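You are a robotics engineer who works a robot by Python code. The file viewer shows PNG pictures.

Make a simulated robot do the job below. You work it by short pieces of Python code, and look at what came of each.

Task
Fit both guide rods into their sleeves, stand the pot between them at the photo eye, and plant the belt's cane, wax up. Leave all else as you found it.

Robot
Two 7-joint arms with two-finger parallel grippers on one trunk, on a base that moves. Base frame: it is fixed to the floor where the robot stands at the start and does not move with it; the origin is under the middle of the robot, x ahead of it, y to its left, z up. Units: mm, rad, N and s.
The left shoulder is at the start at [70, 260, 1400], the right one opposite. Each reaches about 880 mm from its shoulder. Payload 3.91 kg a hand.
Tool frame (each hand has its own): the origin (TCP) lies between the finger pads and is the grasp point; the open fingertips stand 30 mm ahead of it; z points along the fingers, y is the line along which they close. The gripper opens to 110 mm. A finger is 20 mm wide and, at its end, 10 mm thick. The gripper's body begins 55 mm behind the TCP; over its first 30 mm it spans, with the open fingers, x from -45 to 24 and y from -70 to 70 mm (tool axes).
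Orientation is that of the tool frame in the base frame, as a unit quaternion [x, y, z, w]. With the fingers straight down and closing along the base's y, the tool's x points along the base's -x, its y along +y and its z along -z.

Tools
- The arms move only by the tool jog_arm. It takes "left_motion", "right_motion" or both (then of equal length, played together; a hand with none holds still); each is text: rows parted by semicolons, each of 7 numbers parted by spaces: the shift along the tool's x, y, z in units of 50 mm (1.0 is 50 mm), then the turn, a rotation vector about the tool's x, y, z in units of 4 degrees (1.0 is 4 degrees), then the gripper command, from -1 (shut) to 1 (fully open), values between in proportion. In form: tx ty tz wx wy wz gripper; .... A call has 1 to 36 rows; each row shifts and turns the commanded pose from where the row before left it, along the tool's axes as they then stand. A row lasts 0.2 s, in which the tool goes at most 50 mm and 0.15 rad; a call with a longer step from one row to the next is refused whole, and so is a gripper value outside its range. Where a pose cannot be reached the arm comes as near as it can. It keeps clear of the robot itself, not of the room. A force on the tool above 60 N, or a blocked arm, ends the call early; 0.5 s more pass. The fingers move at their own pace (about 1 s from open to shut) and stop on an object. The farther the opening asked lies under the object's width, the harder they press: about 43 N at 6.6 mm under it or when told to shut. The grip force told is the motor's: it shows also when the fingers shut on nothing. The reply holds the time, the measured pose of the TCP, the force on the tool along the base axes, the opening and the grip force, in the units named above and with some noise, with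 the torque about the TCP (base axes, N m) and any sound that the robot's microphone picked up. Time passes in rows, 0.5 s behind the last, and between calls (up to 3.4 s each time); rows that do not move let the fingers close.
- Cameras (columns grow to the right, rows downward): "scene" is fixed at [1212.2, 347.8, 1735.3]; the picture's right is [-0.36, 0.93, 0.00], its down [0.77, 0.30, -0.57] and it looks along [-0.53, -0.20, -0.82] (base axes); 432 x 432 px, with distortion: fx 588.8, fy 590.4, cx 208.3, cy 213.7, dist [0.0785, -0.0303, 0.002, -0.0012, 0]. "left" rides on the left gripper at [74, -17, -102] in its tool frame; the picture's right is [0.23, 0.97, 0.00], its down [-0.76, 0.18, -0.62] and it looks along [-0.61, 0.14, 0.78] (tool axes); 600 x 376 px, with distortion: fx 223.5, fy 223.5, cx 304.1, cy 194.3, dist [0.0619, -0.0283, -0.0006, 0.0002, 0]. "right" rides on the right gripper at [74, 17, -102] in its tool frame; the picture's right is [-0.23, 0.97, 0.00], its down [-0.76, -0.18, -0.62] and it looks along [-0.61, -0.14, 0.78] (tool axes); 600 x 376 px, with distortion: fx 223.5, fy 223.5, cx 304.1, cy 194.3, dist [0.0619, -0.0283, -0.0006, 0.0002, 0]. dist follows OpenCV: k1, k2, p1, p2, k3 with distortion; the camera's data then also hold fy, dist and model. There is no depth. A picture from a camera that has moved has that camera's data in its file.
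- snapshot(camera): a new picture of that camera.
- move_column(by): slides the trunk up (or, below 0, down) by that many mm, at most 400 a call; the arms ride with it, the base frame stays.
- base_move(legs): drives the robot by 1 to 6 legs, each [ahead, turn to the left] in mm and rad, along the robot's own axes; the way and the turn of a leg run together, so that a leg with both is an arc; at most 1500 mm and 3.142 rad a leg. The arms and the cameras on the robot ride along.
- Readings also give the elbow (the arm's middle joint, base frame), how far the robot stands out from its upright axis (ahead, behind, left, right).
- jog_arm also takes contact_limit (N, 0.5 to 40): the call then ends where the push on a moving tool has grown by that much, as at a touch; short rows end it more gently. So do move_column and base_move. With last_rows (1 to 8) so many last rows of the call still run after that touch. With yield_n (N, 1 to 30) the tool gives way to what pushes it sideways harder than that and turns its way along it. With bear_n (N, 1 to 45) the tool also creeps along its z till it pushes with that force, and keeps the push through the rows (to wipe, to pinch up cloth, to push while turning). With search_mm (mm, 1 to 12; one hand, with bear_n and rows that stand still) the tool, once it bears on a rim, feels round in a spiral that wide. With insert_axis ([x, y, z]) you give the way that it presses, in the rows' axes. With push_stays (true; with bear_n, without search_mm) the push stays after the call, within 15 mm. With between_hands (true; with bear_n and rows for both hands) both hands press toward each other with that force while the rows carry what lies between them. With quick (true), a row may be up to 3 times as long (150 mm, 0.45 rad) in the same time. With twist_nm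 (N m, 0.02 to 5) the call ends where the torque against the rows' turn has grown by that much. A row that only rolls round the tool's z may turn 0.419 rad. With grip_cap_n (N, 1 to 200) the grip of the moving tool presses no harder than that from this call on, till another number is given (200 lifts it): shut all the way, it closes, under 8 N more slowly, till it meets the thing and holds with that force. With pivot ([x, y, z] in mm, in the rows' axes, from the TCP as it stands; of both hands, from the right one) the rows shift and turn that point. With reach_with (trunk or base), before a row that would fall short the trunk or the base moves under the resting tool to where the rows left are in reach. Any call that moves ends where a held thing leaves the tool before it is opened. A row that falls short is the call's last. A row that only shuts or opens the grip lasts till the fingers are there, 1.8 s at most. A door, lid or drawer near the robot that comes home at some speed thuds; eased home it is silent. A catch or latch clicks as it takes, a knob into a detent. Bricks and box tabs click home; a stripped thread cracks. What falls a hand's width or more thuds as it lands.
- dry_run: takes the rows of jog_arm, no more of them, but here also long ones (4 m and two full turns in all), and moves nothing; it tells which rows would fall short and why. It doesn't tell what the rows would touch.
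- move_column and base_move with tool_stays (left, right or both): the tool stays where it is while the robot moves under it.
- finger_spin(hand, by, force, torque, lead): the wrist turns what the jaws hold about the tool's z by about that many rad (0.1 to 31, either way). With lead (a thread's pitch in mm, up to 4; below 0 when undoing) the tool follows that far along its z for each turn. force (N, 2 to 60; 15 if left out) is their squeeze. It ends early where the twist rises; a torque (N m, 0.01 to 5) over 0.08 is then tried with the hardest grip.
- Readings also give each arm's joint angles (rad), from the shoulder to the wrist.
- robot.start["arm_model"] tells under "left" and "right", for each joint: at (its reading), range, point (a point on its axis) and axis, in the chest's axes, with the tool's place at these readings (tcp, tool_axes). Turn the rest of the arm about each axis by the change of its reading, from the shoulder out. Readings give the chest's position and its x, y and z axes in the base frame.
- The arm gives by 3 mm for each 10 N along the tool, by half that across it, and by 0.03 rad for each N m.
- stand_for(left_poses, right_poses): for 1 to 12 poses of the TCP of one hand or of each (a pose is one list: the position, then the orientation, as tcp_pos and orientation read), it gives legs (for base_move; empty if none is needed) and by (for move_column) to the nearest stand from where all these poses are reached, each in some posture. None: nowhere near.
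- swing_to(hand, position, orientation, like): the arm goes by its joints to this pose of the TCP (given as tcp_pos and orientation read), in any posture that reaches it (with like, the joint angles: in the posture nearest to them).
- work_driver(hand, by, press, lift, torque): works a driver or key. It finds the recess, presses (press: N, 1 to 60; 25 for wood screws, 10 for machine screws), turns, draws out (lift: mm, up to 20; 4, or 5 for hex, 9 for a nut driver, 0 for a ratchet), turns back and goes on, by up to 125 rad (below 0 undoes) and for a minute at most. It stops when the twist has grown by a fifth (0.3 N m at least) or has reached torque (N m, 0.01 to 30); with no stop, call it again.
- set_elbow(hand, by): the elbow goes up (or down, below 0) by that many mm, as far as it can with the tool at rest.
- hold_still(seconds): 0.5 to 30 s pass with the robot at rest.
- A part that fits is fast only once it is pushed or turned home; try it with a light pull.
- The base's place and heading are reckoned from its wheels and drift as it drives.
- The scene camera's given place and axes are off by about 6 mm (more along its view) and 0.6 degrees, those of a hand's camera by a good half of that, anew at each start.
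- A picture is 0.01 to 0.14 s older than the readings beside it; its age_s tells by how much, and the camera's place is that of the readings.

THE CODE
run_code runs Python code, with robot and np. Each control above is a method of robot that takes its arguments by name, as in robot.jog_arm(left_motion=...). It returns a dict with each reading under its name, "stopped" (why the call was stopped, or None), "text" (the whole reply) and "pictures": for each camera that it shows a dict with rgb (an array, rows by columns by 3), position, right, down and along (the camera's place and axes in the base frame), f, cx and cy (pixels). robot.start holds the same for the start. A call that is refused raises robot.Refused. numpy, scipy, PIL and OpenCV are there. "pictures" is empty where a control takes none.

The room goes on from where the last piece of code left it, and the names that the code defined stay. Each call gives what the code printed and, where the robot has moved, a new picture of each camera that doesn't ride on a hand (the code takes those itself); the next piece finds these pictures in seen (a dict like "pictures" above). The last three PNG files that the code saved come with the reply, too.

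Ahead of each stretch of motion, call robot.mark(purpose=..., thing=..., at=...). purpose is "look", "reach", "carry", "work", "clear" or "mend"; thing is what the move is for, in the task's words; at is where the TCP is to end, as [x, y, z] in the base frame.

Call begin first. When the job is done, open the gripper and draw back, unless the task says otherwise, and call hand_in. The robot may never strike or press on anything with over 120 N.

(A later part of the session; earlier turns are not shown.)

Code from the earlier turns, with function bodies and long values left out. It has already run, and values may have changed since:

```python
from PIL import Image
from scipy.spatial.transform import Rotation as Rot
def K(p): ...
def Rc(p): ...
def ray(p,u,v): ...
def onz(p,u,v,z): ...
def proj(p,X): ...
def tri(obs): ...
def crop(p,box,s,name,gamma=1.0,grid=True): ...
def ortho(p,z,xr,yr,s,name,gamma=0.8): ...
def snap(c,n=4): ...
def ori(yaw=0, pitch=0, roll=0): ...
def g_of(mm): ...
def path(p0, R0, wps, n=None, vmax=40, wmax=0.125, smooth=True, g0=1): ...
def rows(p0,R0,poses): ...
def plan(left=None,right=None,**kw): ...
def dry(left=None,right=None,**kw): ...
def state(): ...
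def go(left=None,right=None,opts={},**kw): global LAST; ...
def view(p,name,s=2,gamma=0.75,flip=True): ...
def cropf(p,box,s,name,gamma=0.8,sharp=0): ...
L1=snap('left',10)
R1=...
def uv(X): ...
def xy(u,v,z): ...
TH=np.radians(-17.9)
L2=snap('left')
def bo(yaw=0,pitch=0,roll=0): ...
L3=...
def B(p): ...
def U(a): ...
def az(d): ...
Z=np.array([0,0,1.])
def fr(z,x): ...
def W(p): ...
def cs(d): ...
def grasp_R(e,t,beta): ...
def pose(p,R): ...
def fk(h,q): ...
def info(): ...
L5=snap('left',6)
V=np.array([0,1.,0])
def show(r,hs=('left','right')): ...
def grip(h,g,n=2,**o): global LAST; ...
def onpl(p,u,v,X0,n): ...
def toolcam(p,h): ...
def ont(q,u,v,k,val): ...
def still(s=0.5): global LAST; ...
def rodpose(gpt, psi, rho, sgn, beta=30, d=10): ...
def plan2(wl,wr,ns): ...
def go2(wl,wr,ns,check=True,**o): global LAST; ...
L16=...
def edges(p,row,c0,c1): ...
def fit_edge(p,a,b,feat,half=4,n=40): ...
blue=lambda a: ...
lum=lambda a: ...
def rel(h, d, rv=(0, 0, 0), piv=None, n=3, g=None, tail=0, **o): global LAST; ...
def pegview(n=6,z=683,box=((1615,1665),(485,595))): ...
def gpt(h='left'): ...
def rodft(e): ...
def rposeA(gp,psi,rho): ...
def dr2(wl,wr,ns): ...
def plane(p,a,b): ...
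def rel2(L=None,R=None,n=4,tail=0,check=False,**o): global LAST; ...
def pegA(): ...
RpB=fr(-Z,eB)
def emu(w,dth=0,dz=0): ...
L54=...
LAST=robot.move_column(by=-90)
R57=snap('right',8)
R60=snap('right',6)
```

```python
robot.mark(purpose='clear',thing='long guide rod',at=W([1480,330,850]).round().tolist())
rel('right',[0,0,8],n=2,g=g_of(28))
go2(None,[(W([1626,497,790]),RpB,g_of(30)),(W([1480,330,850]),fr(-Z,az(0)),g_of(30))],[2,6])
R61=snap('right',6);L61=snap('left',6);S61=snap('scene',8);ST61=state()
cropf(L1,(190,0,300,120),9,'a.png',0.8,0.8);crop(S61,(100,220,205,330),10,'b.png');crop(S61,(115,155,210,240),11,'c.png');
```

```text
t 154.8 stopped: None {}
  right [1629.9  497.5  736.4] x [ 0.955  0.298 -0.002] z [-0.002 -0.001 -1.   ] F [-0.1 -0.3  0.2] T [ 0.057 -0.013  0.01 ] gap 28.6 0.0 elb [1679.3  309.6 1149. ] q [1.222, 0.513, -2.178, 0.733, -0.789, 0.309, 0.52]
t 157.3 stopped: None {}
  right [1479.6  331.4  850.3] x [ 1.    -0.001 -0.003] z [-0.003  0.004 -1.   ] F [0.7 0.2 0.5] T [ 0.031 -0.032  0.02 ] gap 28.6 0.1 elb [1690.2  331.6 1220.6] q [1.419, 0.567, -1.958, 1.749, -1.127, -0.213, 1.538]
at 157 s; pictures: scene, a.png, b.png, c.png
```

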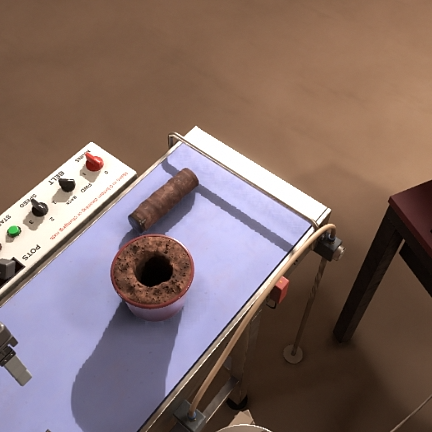

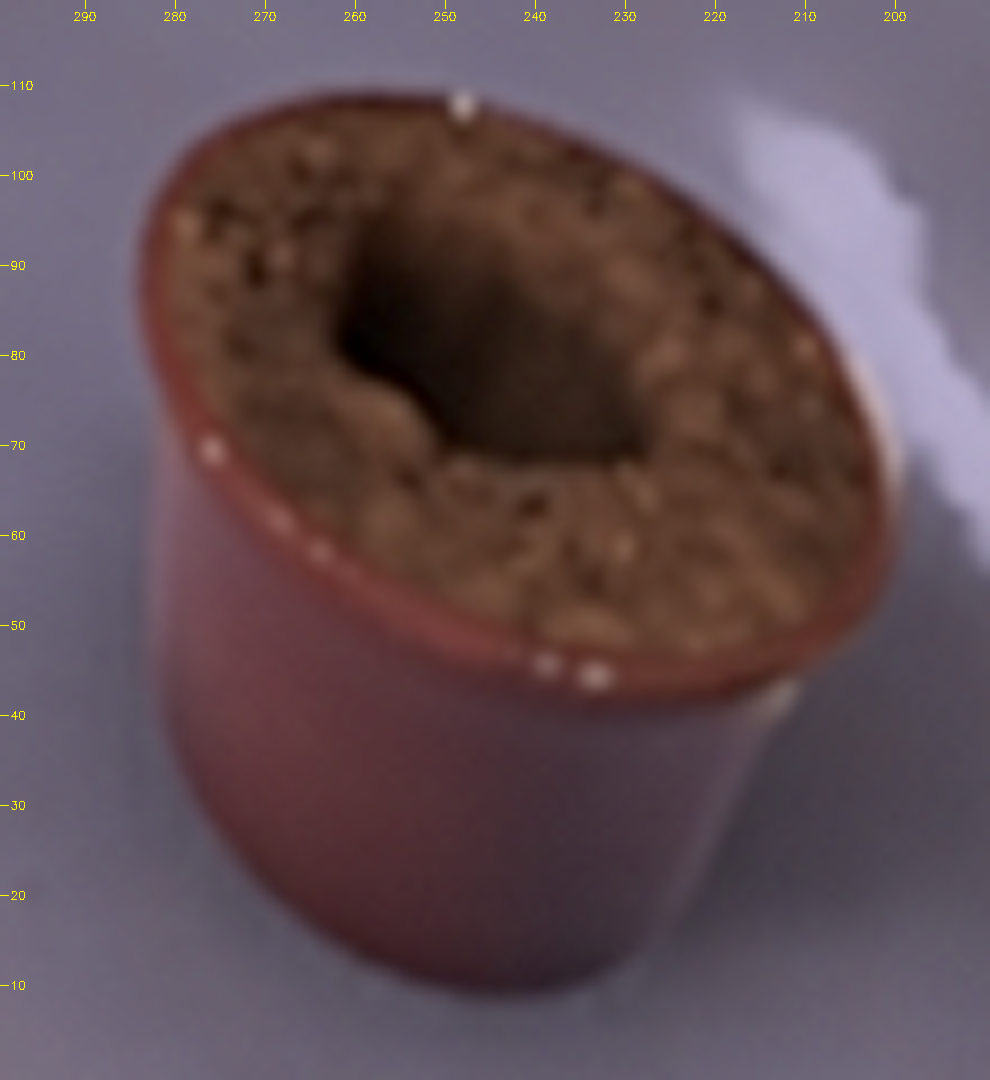

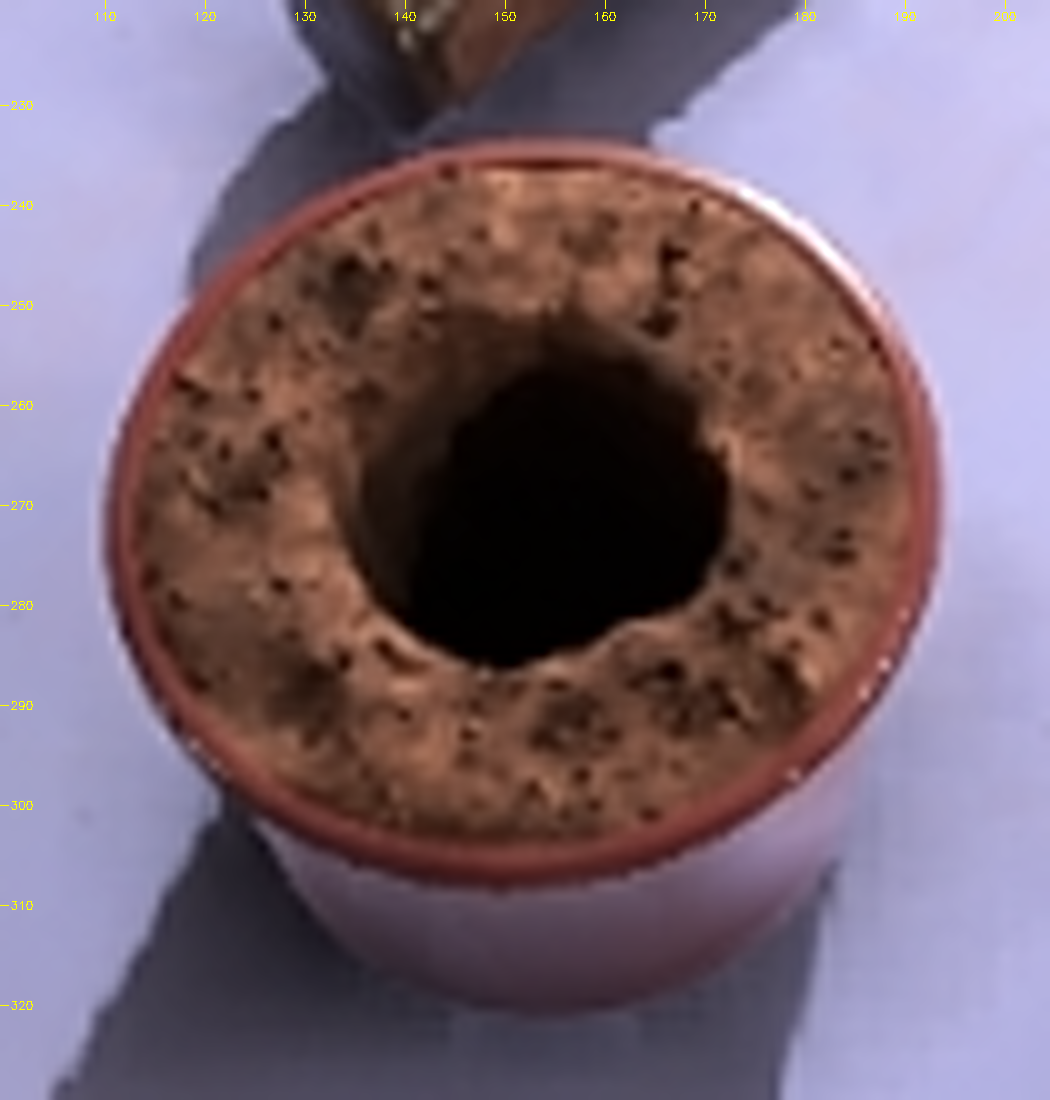

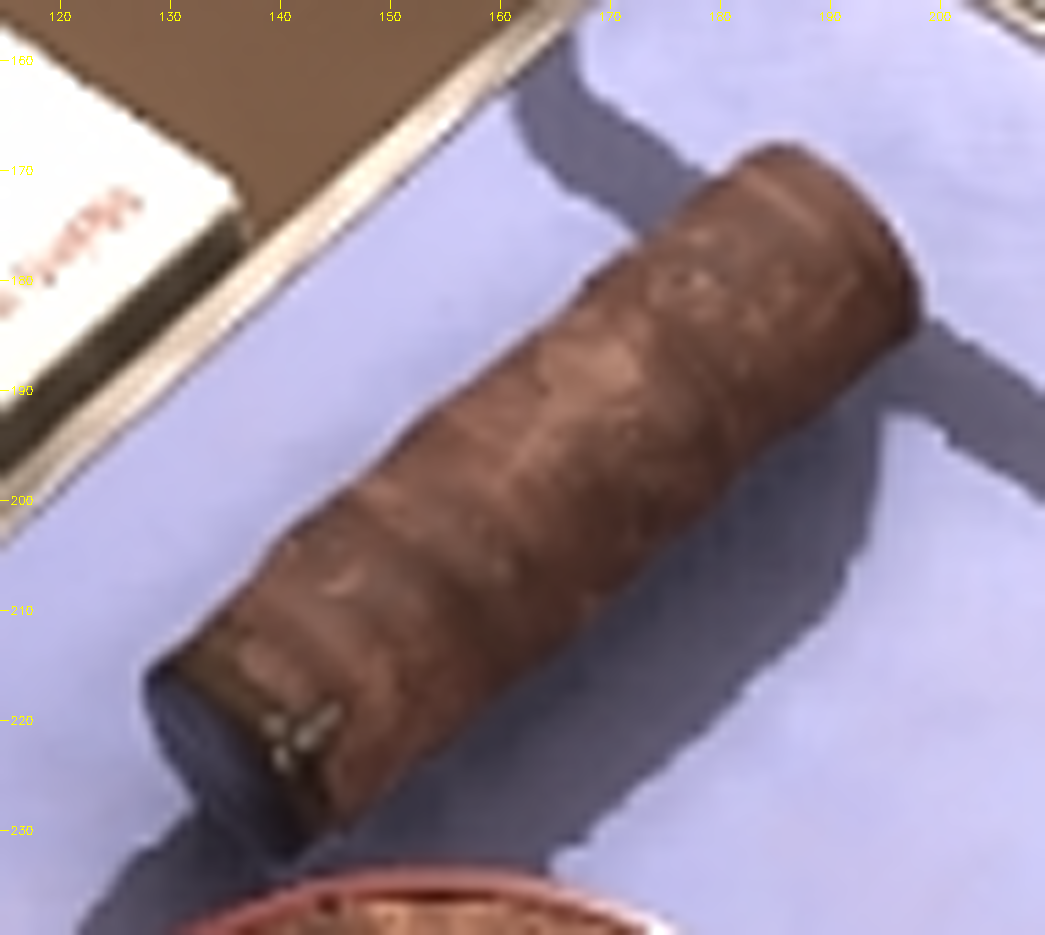

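```python
from scipy.optimize import least_squares
rimS=[(110,271),(114,256),(125,243),(140,235.3),(153,233.3),(170,236),(185,247),(193.7,269),(189,287),(175,302),(150,308.3),(128,302.5),(114,288)]
rimL=[(284,88),(281,100),(270,107.8),(257,109.7),(240,106),(222,97.5),(207,84),(199,63),(202,52),(212,44.5),(230,42),(250,47.5),(268,59),(280,74)]
botS=[(154,321.3),(140,318.3),(170,317.5),(180,309)];botL=[(243,8.7),(255,10.8),(268,18),(277,29),(232,11.5)]
def res(x):
    r=[]
    for p,pts,z,R_ in ((S61,rimS,x[2],x[3]),(L1,rimL,x[2],x[3]),(S61,botS,700,x[4]),(L1,botL,700,x[4])):
        for a,b in pts: r.append(np.linalg.norm(onz(B(p),a,b,z)[:2]-x[:2])-R_)
    return r
s=least_squares(res,[707,300,815,74,53]);print(s.x.round(1),np.round(s.fun,1))
zr=s.x[2]
print('hole',[onz(B(S61),a,b,zr-3).round()[:2].tolist() for a,b in [(134,270),(141,283),(150,286.5),(163,281.5),(172.5,271),(168,257),(155,251),(141,254)]])
print('cane',onz(B(S61),136,223,723).round(),onz(B(S61),190.5,176.5,723).round(),np.linalg.norm(onz(B(S61),153,193,723)-onz(B(S61),169,210,723)))
ortho(B(S61),723,(430,680),(110,260),5,'a.png')
print('lens',tri([(B(L54),85,138),(B(L3),144.5,114.5)]),'old',tri([(B(L1),161,130),(B(R1),304,102)]))
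cropf(L61,(0,0,600,376),2,'b.png');cropf(R61,(0,0,600,376),2,'c.png')
p,R=ST61['left'];print([uv(p+R.apply([sx,41+sy,30])) for sx in (10,-10) for sy in (0,10)],B(S61)['position'],[onpl(S61,a,b,[0,0,840],Z) for a,b in [(31,377),(23,384.5)]])
```

```text
[704.1 299.  800.2  75.7  54.4] [ 1.9  3.3  4.   3.7  2.8  1.7 -1.7 -2.8 -2.1 -0.2 -0.6 -0.1  0.5  1.2
  1.2  0.2 -0.  -2.5 -1.7 -2.1 -4.1 -3.6 -2.9 -0.7  0.9  2.   1.8 -0.2
  2.1 -0.8 -0.7 -1.6 -0.6  1.5  1.9 -1.6]
hole [[725.0, 271.0], [736.0, 298.0], [731.0, 316.0], [709.0, 327.0], [683.0, 326.0], [666.0, 301.0], [671.0, 273.0], [692.0, 258.0]]
cane [616. 164. 723.] [453. 174. 723.] 56.88708093231538
lens (array([1085.4,   74.9,  747.6]), [0.8, 0.8]) old (array([1066.8,   35.2,  759.5]), [0.9, 0.9])
[array([978.6, 316.6, 837. ]), array([978.6, 326.3, 839.3]), array([998.6, 316.7, 837. ]), array([998.6, 326.4, 839.4])] [1046.62410471  703.54222577 1735.3       ] [array([973.5, 295.2, 840. ]), array([988.6, 294.6, 840. ])]
at 157 s; pictures: a.png, b.png, c.png
```

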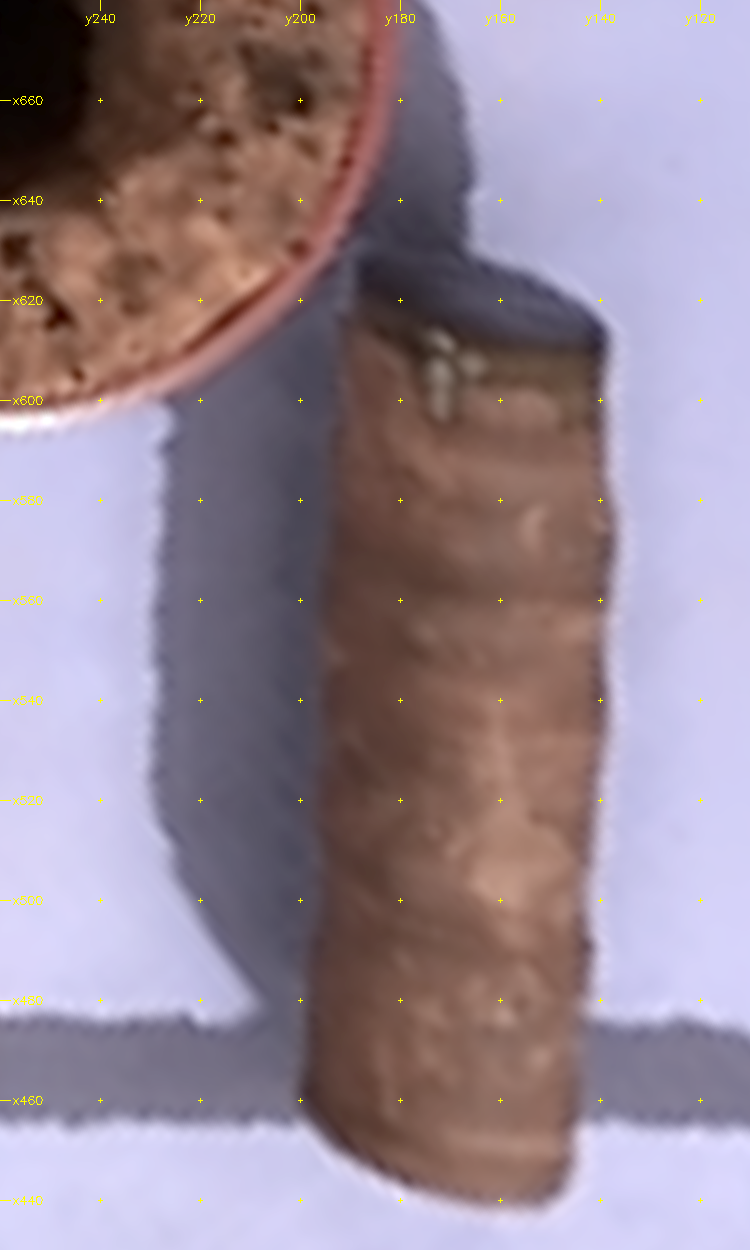

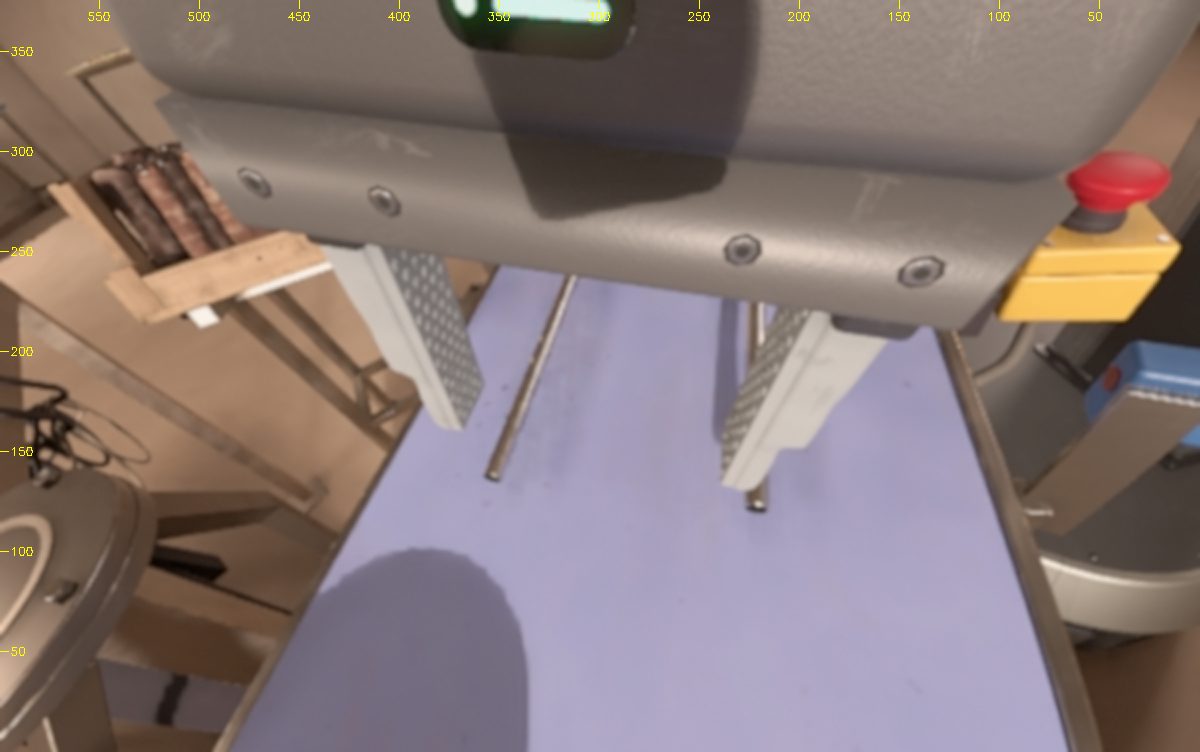

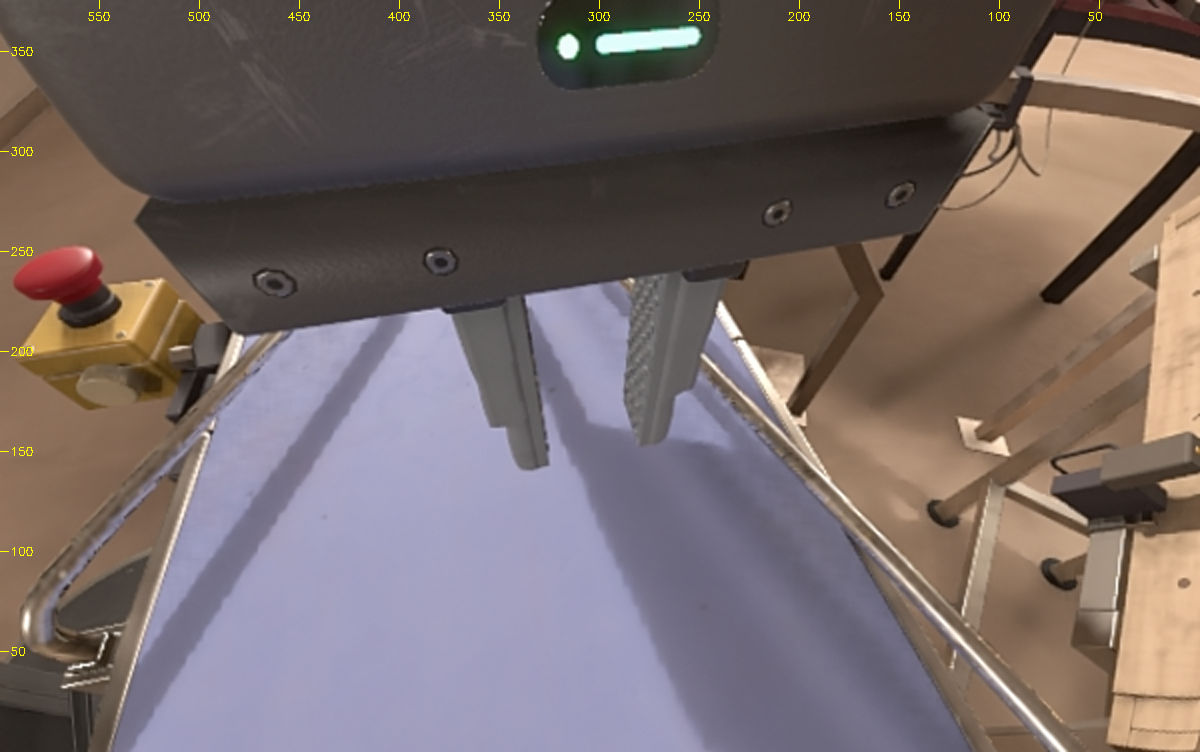

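```python
Ux=np.array([1.,0,0]);LP=grasp_R(Ux,Z,45);RP=grasp_R(-Ux,Z,45)
def emu2(w,ub,vb,hd,dz=0):
    b=LAST['robot x, y, heading'];c=np.array([b[0],b[1],0]);Q=Rot.from_euler('z',b[2]-TH-np.radians(hd))
    return [(c+Q.apply(p-W([ub,vb,0]))-[0,0,dz],Q*R,g) for p,R,g in w]
def pair(c,sep): c=np.array(c,float);return (W(c-sep*Ux),LP,1),(W(c+sep*Ux),RP,1)
seq=[pair([716,327,900],115),pair([716,327,794],100),pair([716,327,794],65),pair([900,295,810],65),pair([1135,295,810],65),pair([1135,295,794],65),pair([1135,295,820],110)]
ns=[13,4,2,5,6,1,2]
for dz in (0,-30,40):
    dr2(emu2([s[0] for s in seq],925,-220,90,dz),emu2([s[1] for s in seq],925,-220,90,dz),ns)
print([uv(emu2([s],925,-220,90)[0][0]) for s in seq[0]])
```

```text
every row is in reach
every row is in reach
every row is in reach
[array([926.2, 182.1, 900. ]), array([1139.8,  267.6,  900. ])]
at 157 s; pictures: scene
```

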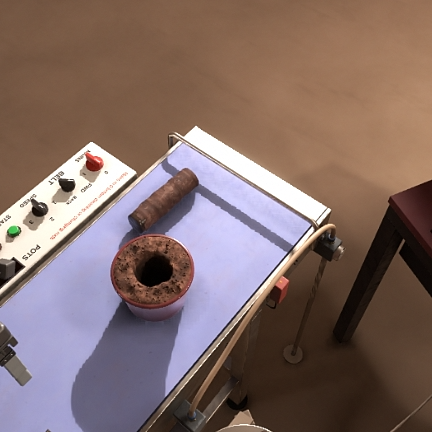

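```python
robot.mark(purpose='reach',thing='pot',at=W([651,327,794]).round().tolist())
s0=pair([716,327,910],115)
if go2(emu2([s0[0]],925,-220,90),emu2([s0[1]],925,-220,90),[11]):
    L62=snap('left',4);R62=snap('right',4)
    LAST=robot.base_move(legs=[[0,float(np.radians(183-111.9))],[492,0],[20,float(np.radians(-93))]]);show(LAST);info()
    L63=snap('left',6);R63=snap('right',6);S63=snap('scene',6)
    cropf(L63,(0,0,600,376),2,'a.png');cropf(R63,(0,0,600,376),2,'b.png');crop(S63,(0,100,300,432),3,'c.png')
```

```text
t 160.4 stopped: None {}
  left [925.7 181.1 910. ] x [-0.657 -0.259 -0.708] z [ 0.659  0.259 -0.706] F [-0.2 -0.7  0.6] T [-0.041 -0.003  0.02 ] gap 107.3 0.0 elb [ 825.8 -113.5 1154.8] q [1.028, 0.86, -1.14, 1.222, -1.248, 0.435, 0.274]
  right [1140.7  268.   909.5] x [ 0.657  0.263 -0.707] z [-0.655 -0.265 -0.707] F [ 1.1  0.5 -0.2] T [-0.003 -0.022  0.   ] gap 110.2 0.0 elb [1540.3  306.4 1164. ] q [1.276, 0.161, -1.719, 1.323, -0.602, 0.119, 1.107]
t 170.9 stopped: None {}
  left [588.  309.4 909.8] x [-0.708 -0.019 -0.706] z [ 0.706  0.016 -0.708] F [-0.2  0.5  0.3] T [ 0.    0.   -0.02] gap 107.3 0.0 elb [ 390.    68.8 1152.9] q [1.023, 0.862, -1.133, 1.229, -1.244, 0.429, 0.284]
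  right [820.3 316.9 907.6] x [ 0.707  0.02  -0.707] z [-0.707 -0.02  -0.707] F [-0.   0.4 -0.8] T [-0.003  0.041  0.06 ] gap 110.2 0.1 elb [1210.8  212.9 1166.1] q [1.274, 0.162, -1.716, 1.325, -0.604, 0.117, 1.105]
base [ 926.3 -224.8    0. ] 91.3 chest z 1281.2
left [588.  309.4 909.8] x [-0.708 -0.019 -0.706] z [ 0.706  0.016 -0.708] F [-0.2  0.5  0.3] T [ 0.    0.   -0.02] gap 107.3 0.0
right [820.3 316.9 907.6] x [ 0.707  0.02  -0.707] z [-0.707 -0.02  -0.707] F [-0.   0.4 -0.8] T [-0.003  0.041  0.06 ] gap 110.2 0.1
at 171 s; pictures: scene, a.png, b.png, c.png
```

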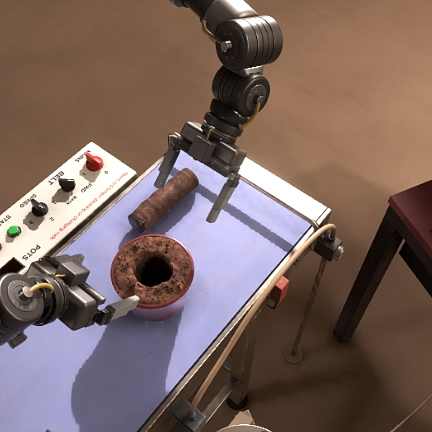

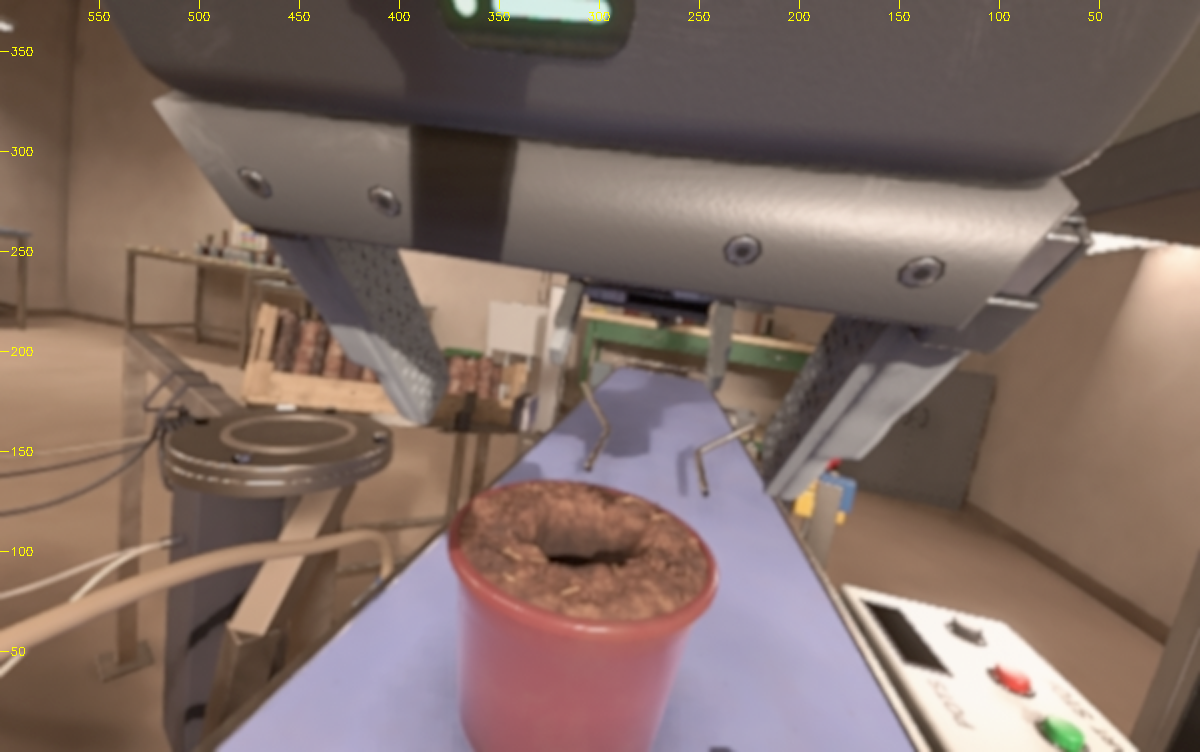

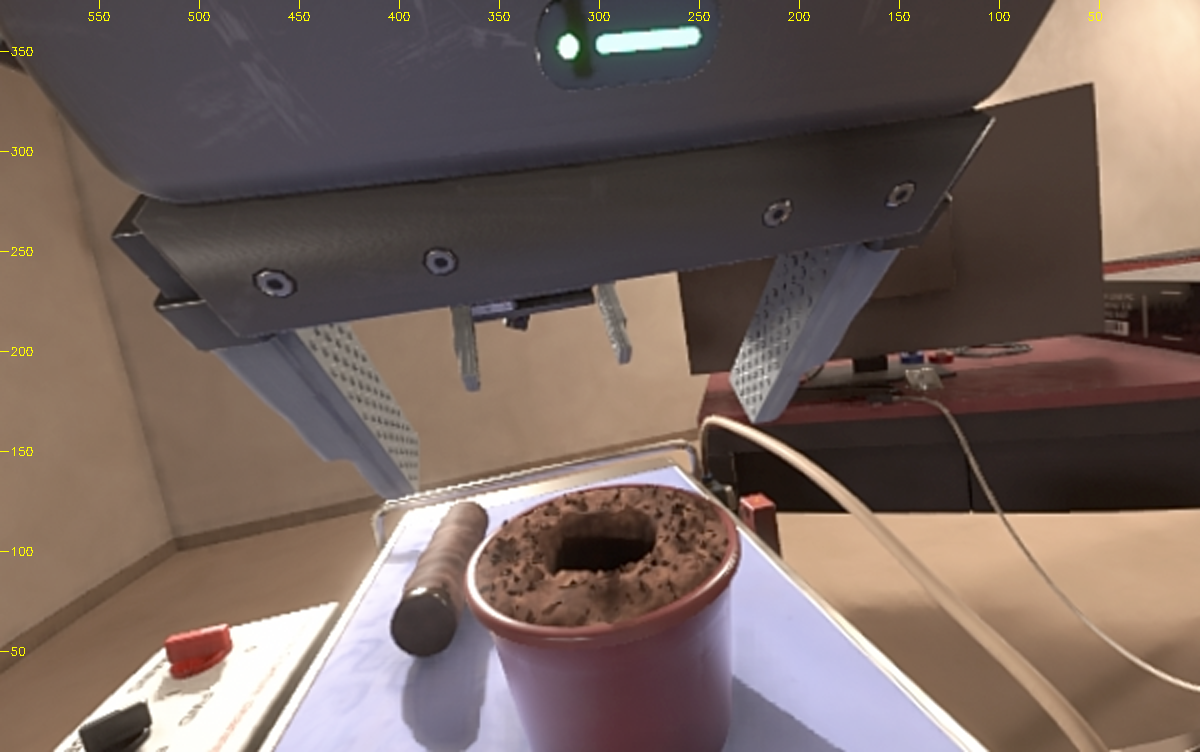

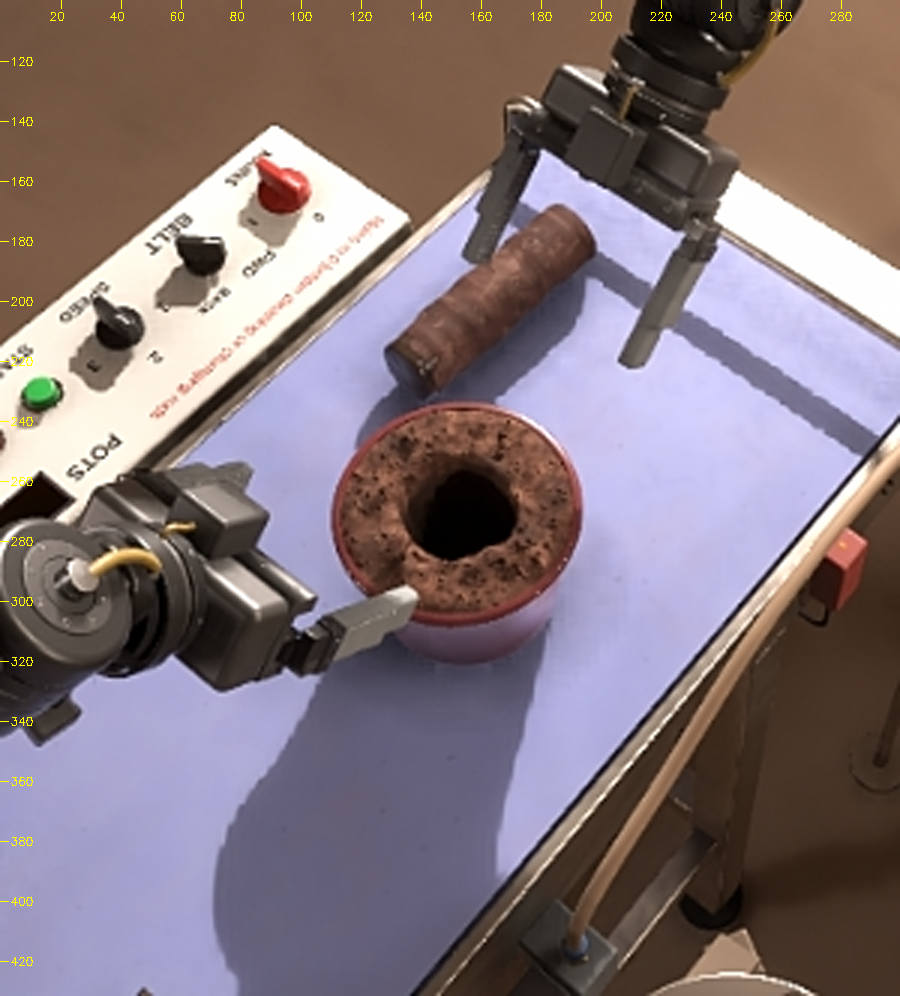

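```python
cropf(L63,(170,0,390,190),6,'a.png',0.8,0.6);cropf(R63,(220,0,420,145),6,'b.png');cropf(L5,(440,0,560,70),9,'c.png',0.8,0.6)
print(proj(B(L5),[[1205,505,697],[1205,540,697],[1160,505,697]]))
```

```text
[[434.9315509   35.08783519]
 [457.65664184  39.52480523]
 [453.37774737  -7.91263573]]
at 171 s; pictures: a.png, b.png, c.png
```

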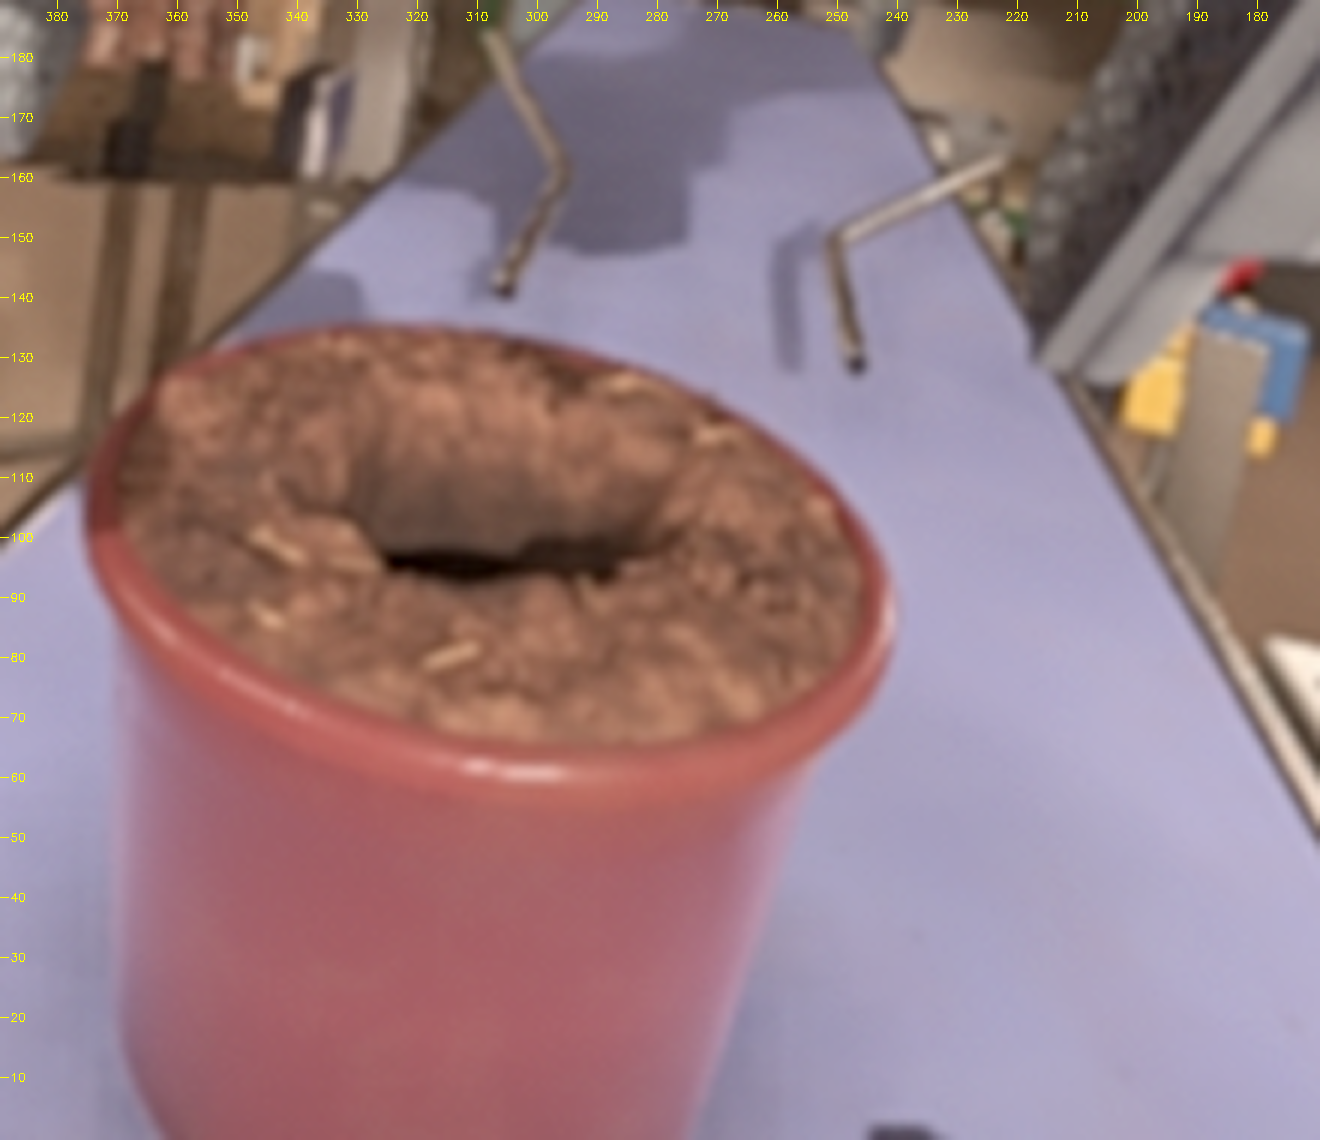

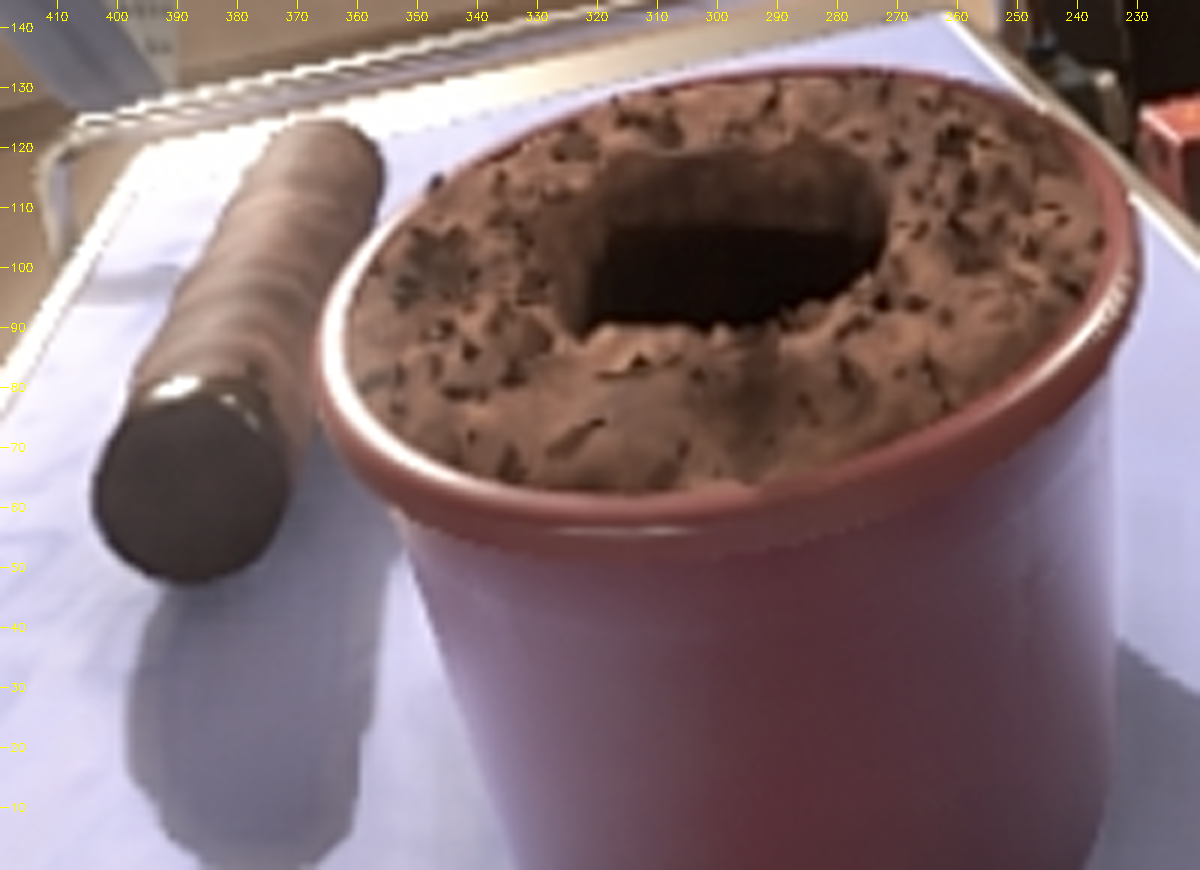

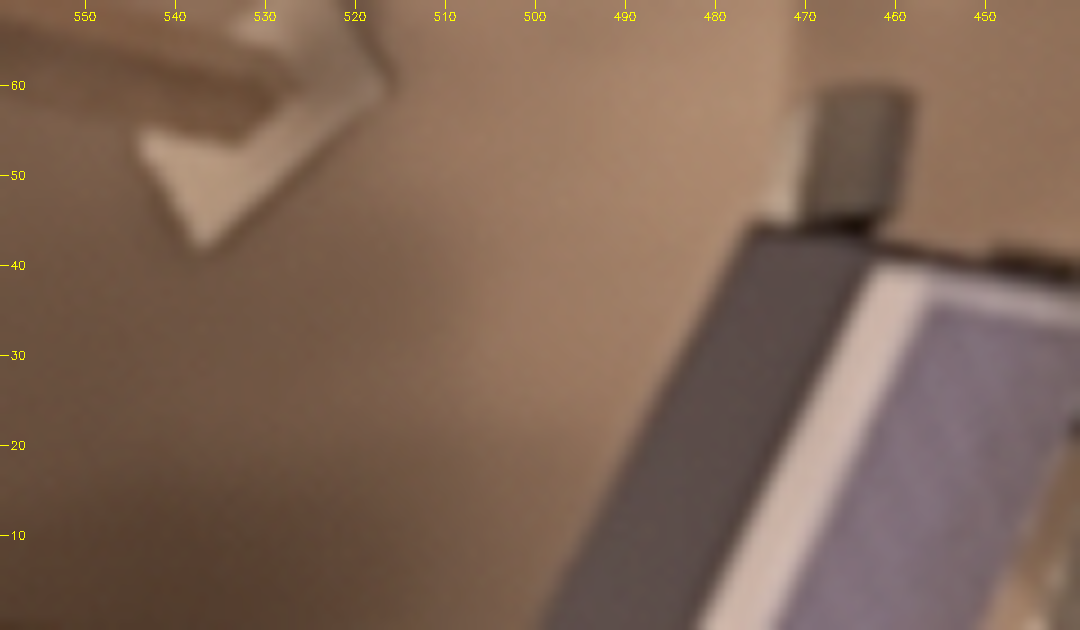

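```python
rL=[(375.5,105),(371,119),(355,130),(325,135.5),(295,131.5),(265,121),(246,105),(240.3,88),(245,72),(262,60),(295,55.5),(330,61),(360,77),(372,92)]
rR=[(367.5,83),(363,99),(345,114.5),(318,127.5),(285,133.5),(255,131),(235,118),(229,102),(234,85),(255,68),(285,55),(315,50.5),(342,54),(361,68)]
def res(x):
    r=[]
    for p,pts in ((L63,rL),(R63,rR)):
        q=B(p);th=np.linspace(0,2*np.pi,720);C=np.stack([x[0]+x[3]*np.cos(th),x[1]+x[3]*np.sin(th),np.full(720,x[2])],1)
        for a,b in pts: r.append(np.linalg.norm(np.cross(C-q['position'],ray(q,a,b)),axis=1).min()-3.7)
    return r
s=least_squares(res,[706,328,803,66],diff_step=1e-4);print(s.x.round(1),np.round(s.fun,1))
for p,pts in ((R63,[(352,52),(334,2),(234,78),(235,15)]),(L63,[(370,75),(369.5,20),(257,55),(273,4)])):
    q=B(p)
    for a,b in pts:
        d=ray(q,a,b);o=q['position'];t=np.dot(s.x[:2]-o[:2],d[:2])/np.dot(d[:2],d[:2]);X=o+d*t;print('wall z,r',X[2].round(),np.linalg.norm(X[:2]-s.x[:2]).round(1),X[1].round(1))
print('tails now',[onz(B(L63),a,b,z).round(1) for a,b,z in [(305.5,141.5,717),(296,161,719),(247,128.5,718),(250.5,149,720)]])
print('tails before',[onz(B(L61),a,b,z).round(1) for a,b,z in [(353,137,717),(314,235,719),(220.5,122.5,718),(220.5,222,720)]],tri([(B(L61),220.5,122.5),(B(L54),220.5,90.5)]))
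print('lens',tri([(B(L61),43,186.5),(B(L54),85,138),(B(L3),144.5,114.5)]))
print('refl top +u corner',tri([(B(L5),457,38.5),(B(L2),166,47),(B(L16),577,72)]))
print('refl centre',onpl(L2,185.5,37,[0,506,0],V),onpl(L2,166,47,[0,506,0],V),onpl(L2,199,50,[0,506,0],V))
print('belt edges now',[onz(B(R63),a,b,700).round(1) for a,b in [(465,2),(397,119),(109,2),(262,142)]])
```

```text
[704.8 323.6 800.8  74.8] [ 0.5  2.1  0.8 -1.4 -2.3 -1.6  0.1  0.3  1.3  1.2  0.2 -0.4 -2.3 -2.3
 -1.4 -3.  -1.  -0.4 -0.4 -1.4 -0.1 -2.5 -1.8 -1.2  0.2  1.2  1.6 -0.3]
wall z,r 762.0 68.3 256.8
wall z,r 699.0 60.0 264.5
wall z,r 764.0 63.8 383.6
wall z,r 687.0 53.1 374.3
wall z,r 757.0 59.0 378.3
wall z,r 689.0 49.5 370.3
wall z,r 763.0 68.8 255.5
wall z,r 698.0 62.7 261.4
tails now [array([1028.3,  367.6,  717. ]), array([1227.8,  373.4,  719. ]), array([1030.2,  215.9,  718. ]), array([1198.1,  217.1,  720. ])]
tails before [array([1016.4,  374.1,  717. ]), array([1200.8,  372.7,  719. ]), array([1018.5,  221.4,  718. ]), array([1163.5,  221.5,  720. ])] (array([1011.5,  221.3,  733.5]), [0.6, 0.6])
lens (array([1088.6,   72.9,  742.3]), [1.6, 0.3, 1.6])
refl top +u corner (array([1205.4,  490.5,  773.1]), [1.0, 0.4, 1.2])
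refl centre [1191.6  506.   727.8] [1220.2  506.   755.8] [1159.1  506.   754.5]
belt edges now [array([669.4, 107.5, 700. ]), array([345.2,  99.7, 700. ]), array([777.2, 473.1, 700. ]), array([385.4, 457.5, 700. ])]
at 171 s; pictures: none, as the robot has not moved
```

```python
s=least_squares(res,[705,319,803,73],diff_step=1e-3,x_scale=1.0,method='lm');print(s.x.round(1),np.round(s.fun,1))
pc0=np.array([s.x[0],319.5,792])
a,b=pair(pc0,92)
if go2([a],[b],[5]):
    L64=snap('left',6);R64=snap('right',6);S64=snap('scene',4);ST64=state()
    cropf(L64,(100,0,500,260),3,'a.png');cropf(R64,(100,0,500,260),3,'b.png');crop(S64,(60,170,260,370),5,'c.png')
```

```text
[706.3 319.  802.6  76.2] [-3.  -0.2  0.9  0.4  0.5 -1.6 -1.7 -1.7 -2.3 -0.2  0.5  1.   0.1 -2.
  0.3  1.1  2.5  1.6  0.5 -1.7 -2.  -2.8 -0.4 -0.7 -0.2 -0.2 -0.9 -2.7]
t 172.7 stopped: None {}
  left [613.5 321.4 792.5] x [-0.707 -0.004 -0.707] z [ 0.707  0.005 -0.707] F [ 0.2 -0.3  0.3] T [ 0.003 -0.01  -0.04 ] gap 107.3 0.1 elb [ 463.8  106.7 1106.3] q [0.969, 0.63, -1.312, 0.796, -1.117, 0.534, 0.033]
  right [798.  320.  793.7] x [ 0.705 -0.001 -0.71 ] z [-0.71  -0.006 -0.705] F [ 0.7  0.2 -0.3] T [ 0.019 -0.025  0.01 ] gap 110.2 0.1 elb [1145.9  180.4 1100.9] q [1.08, -0.007, -1.784, 0.911, -0.485, 0.23, 0.92]
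at 173 s; pictures: scene, a.png, b.png, c.png
```

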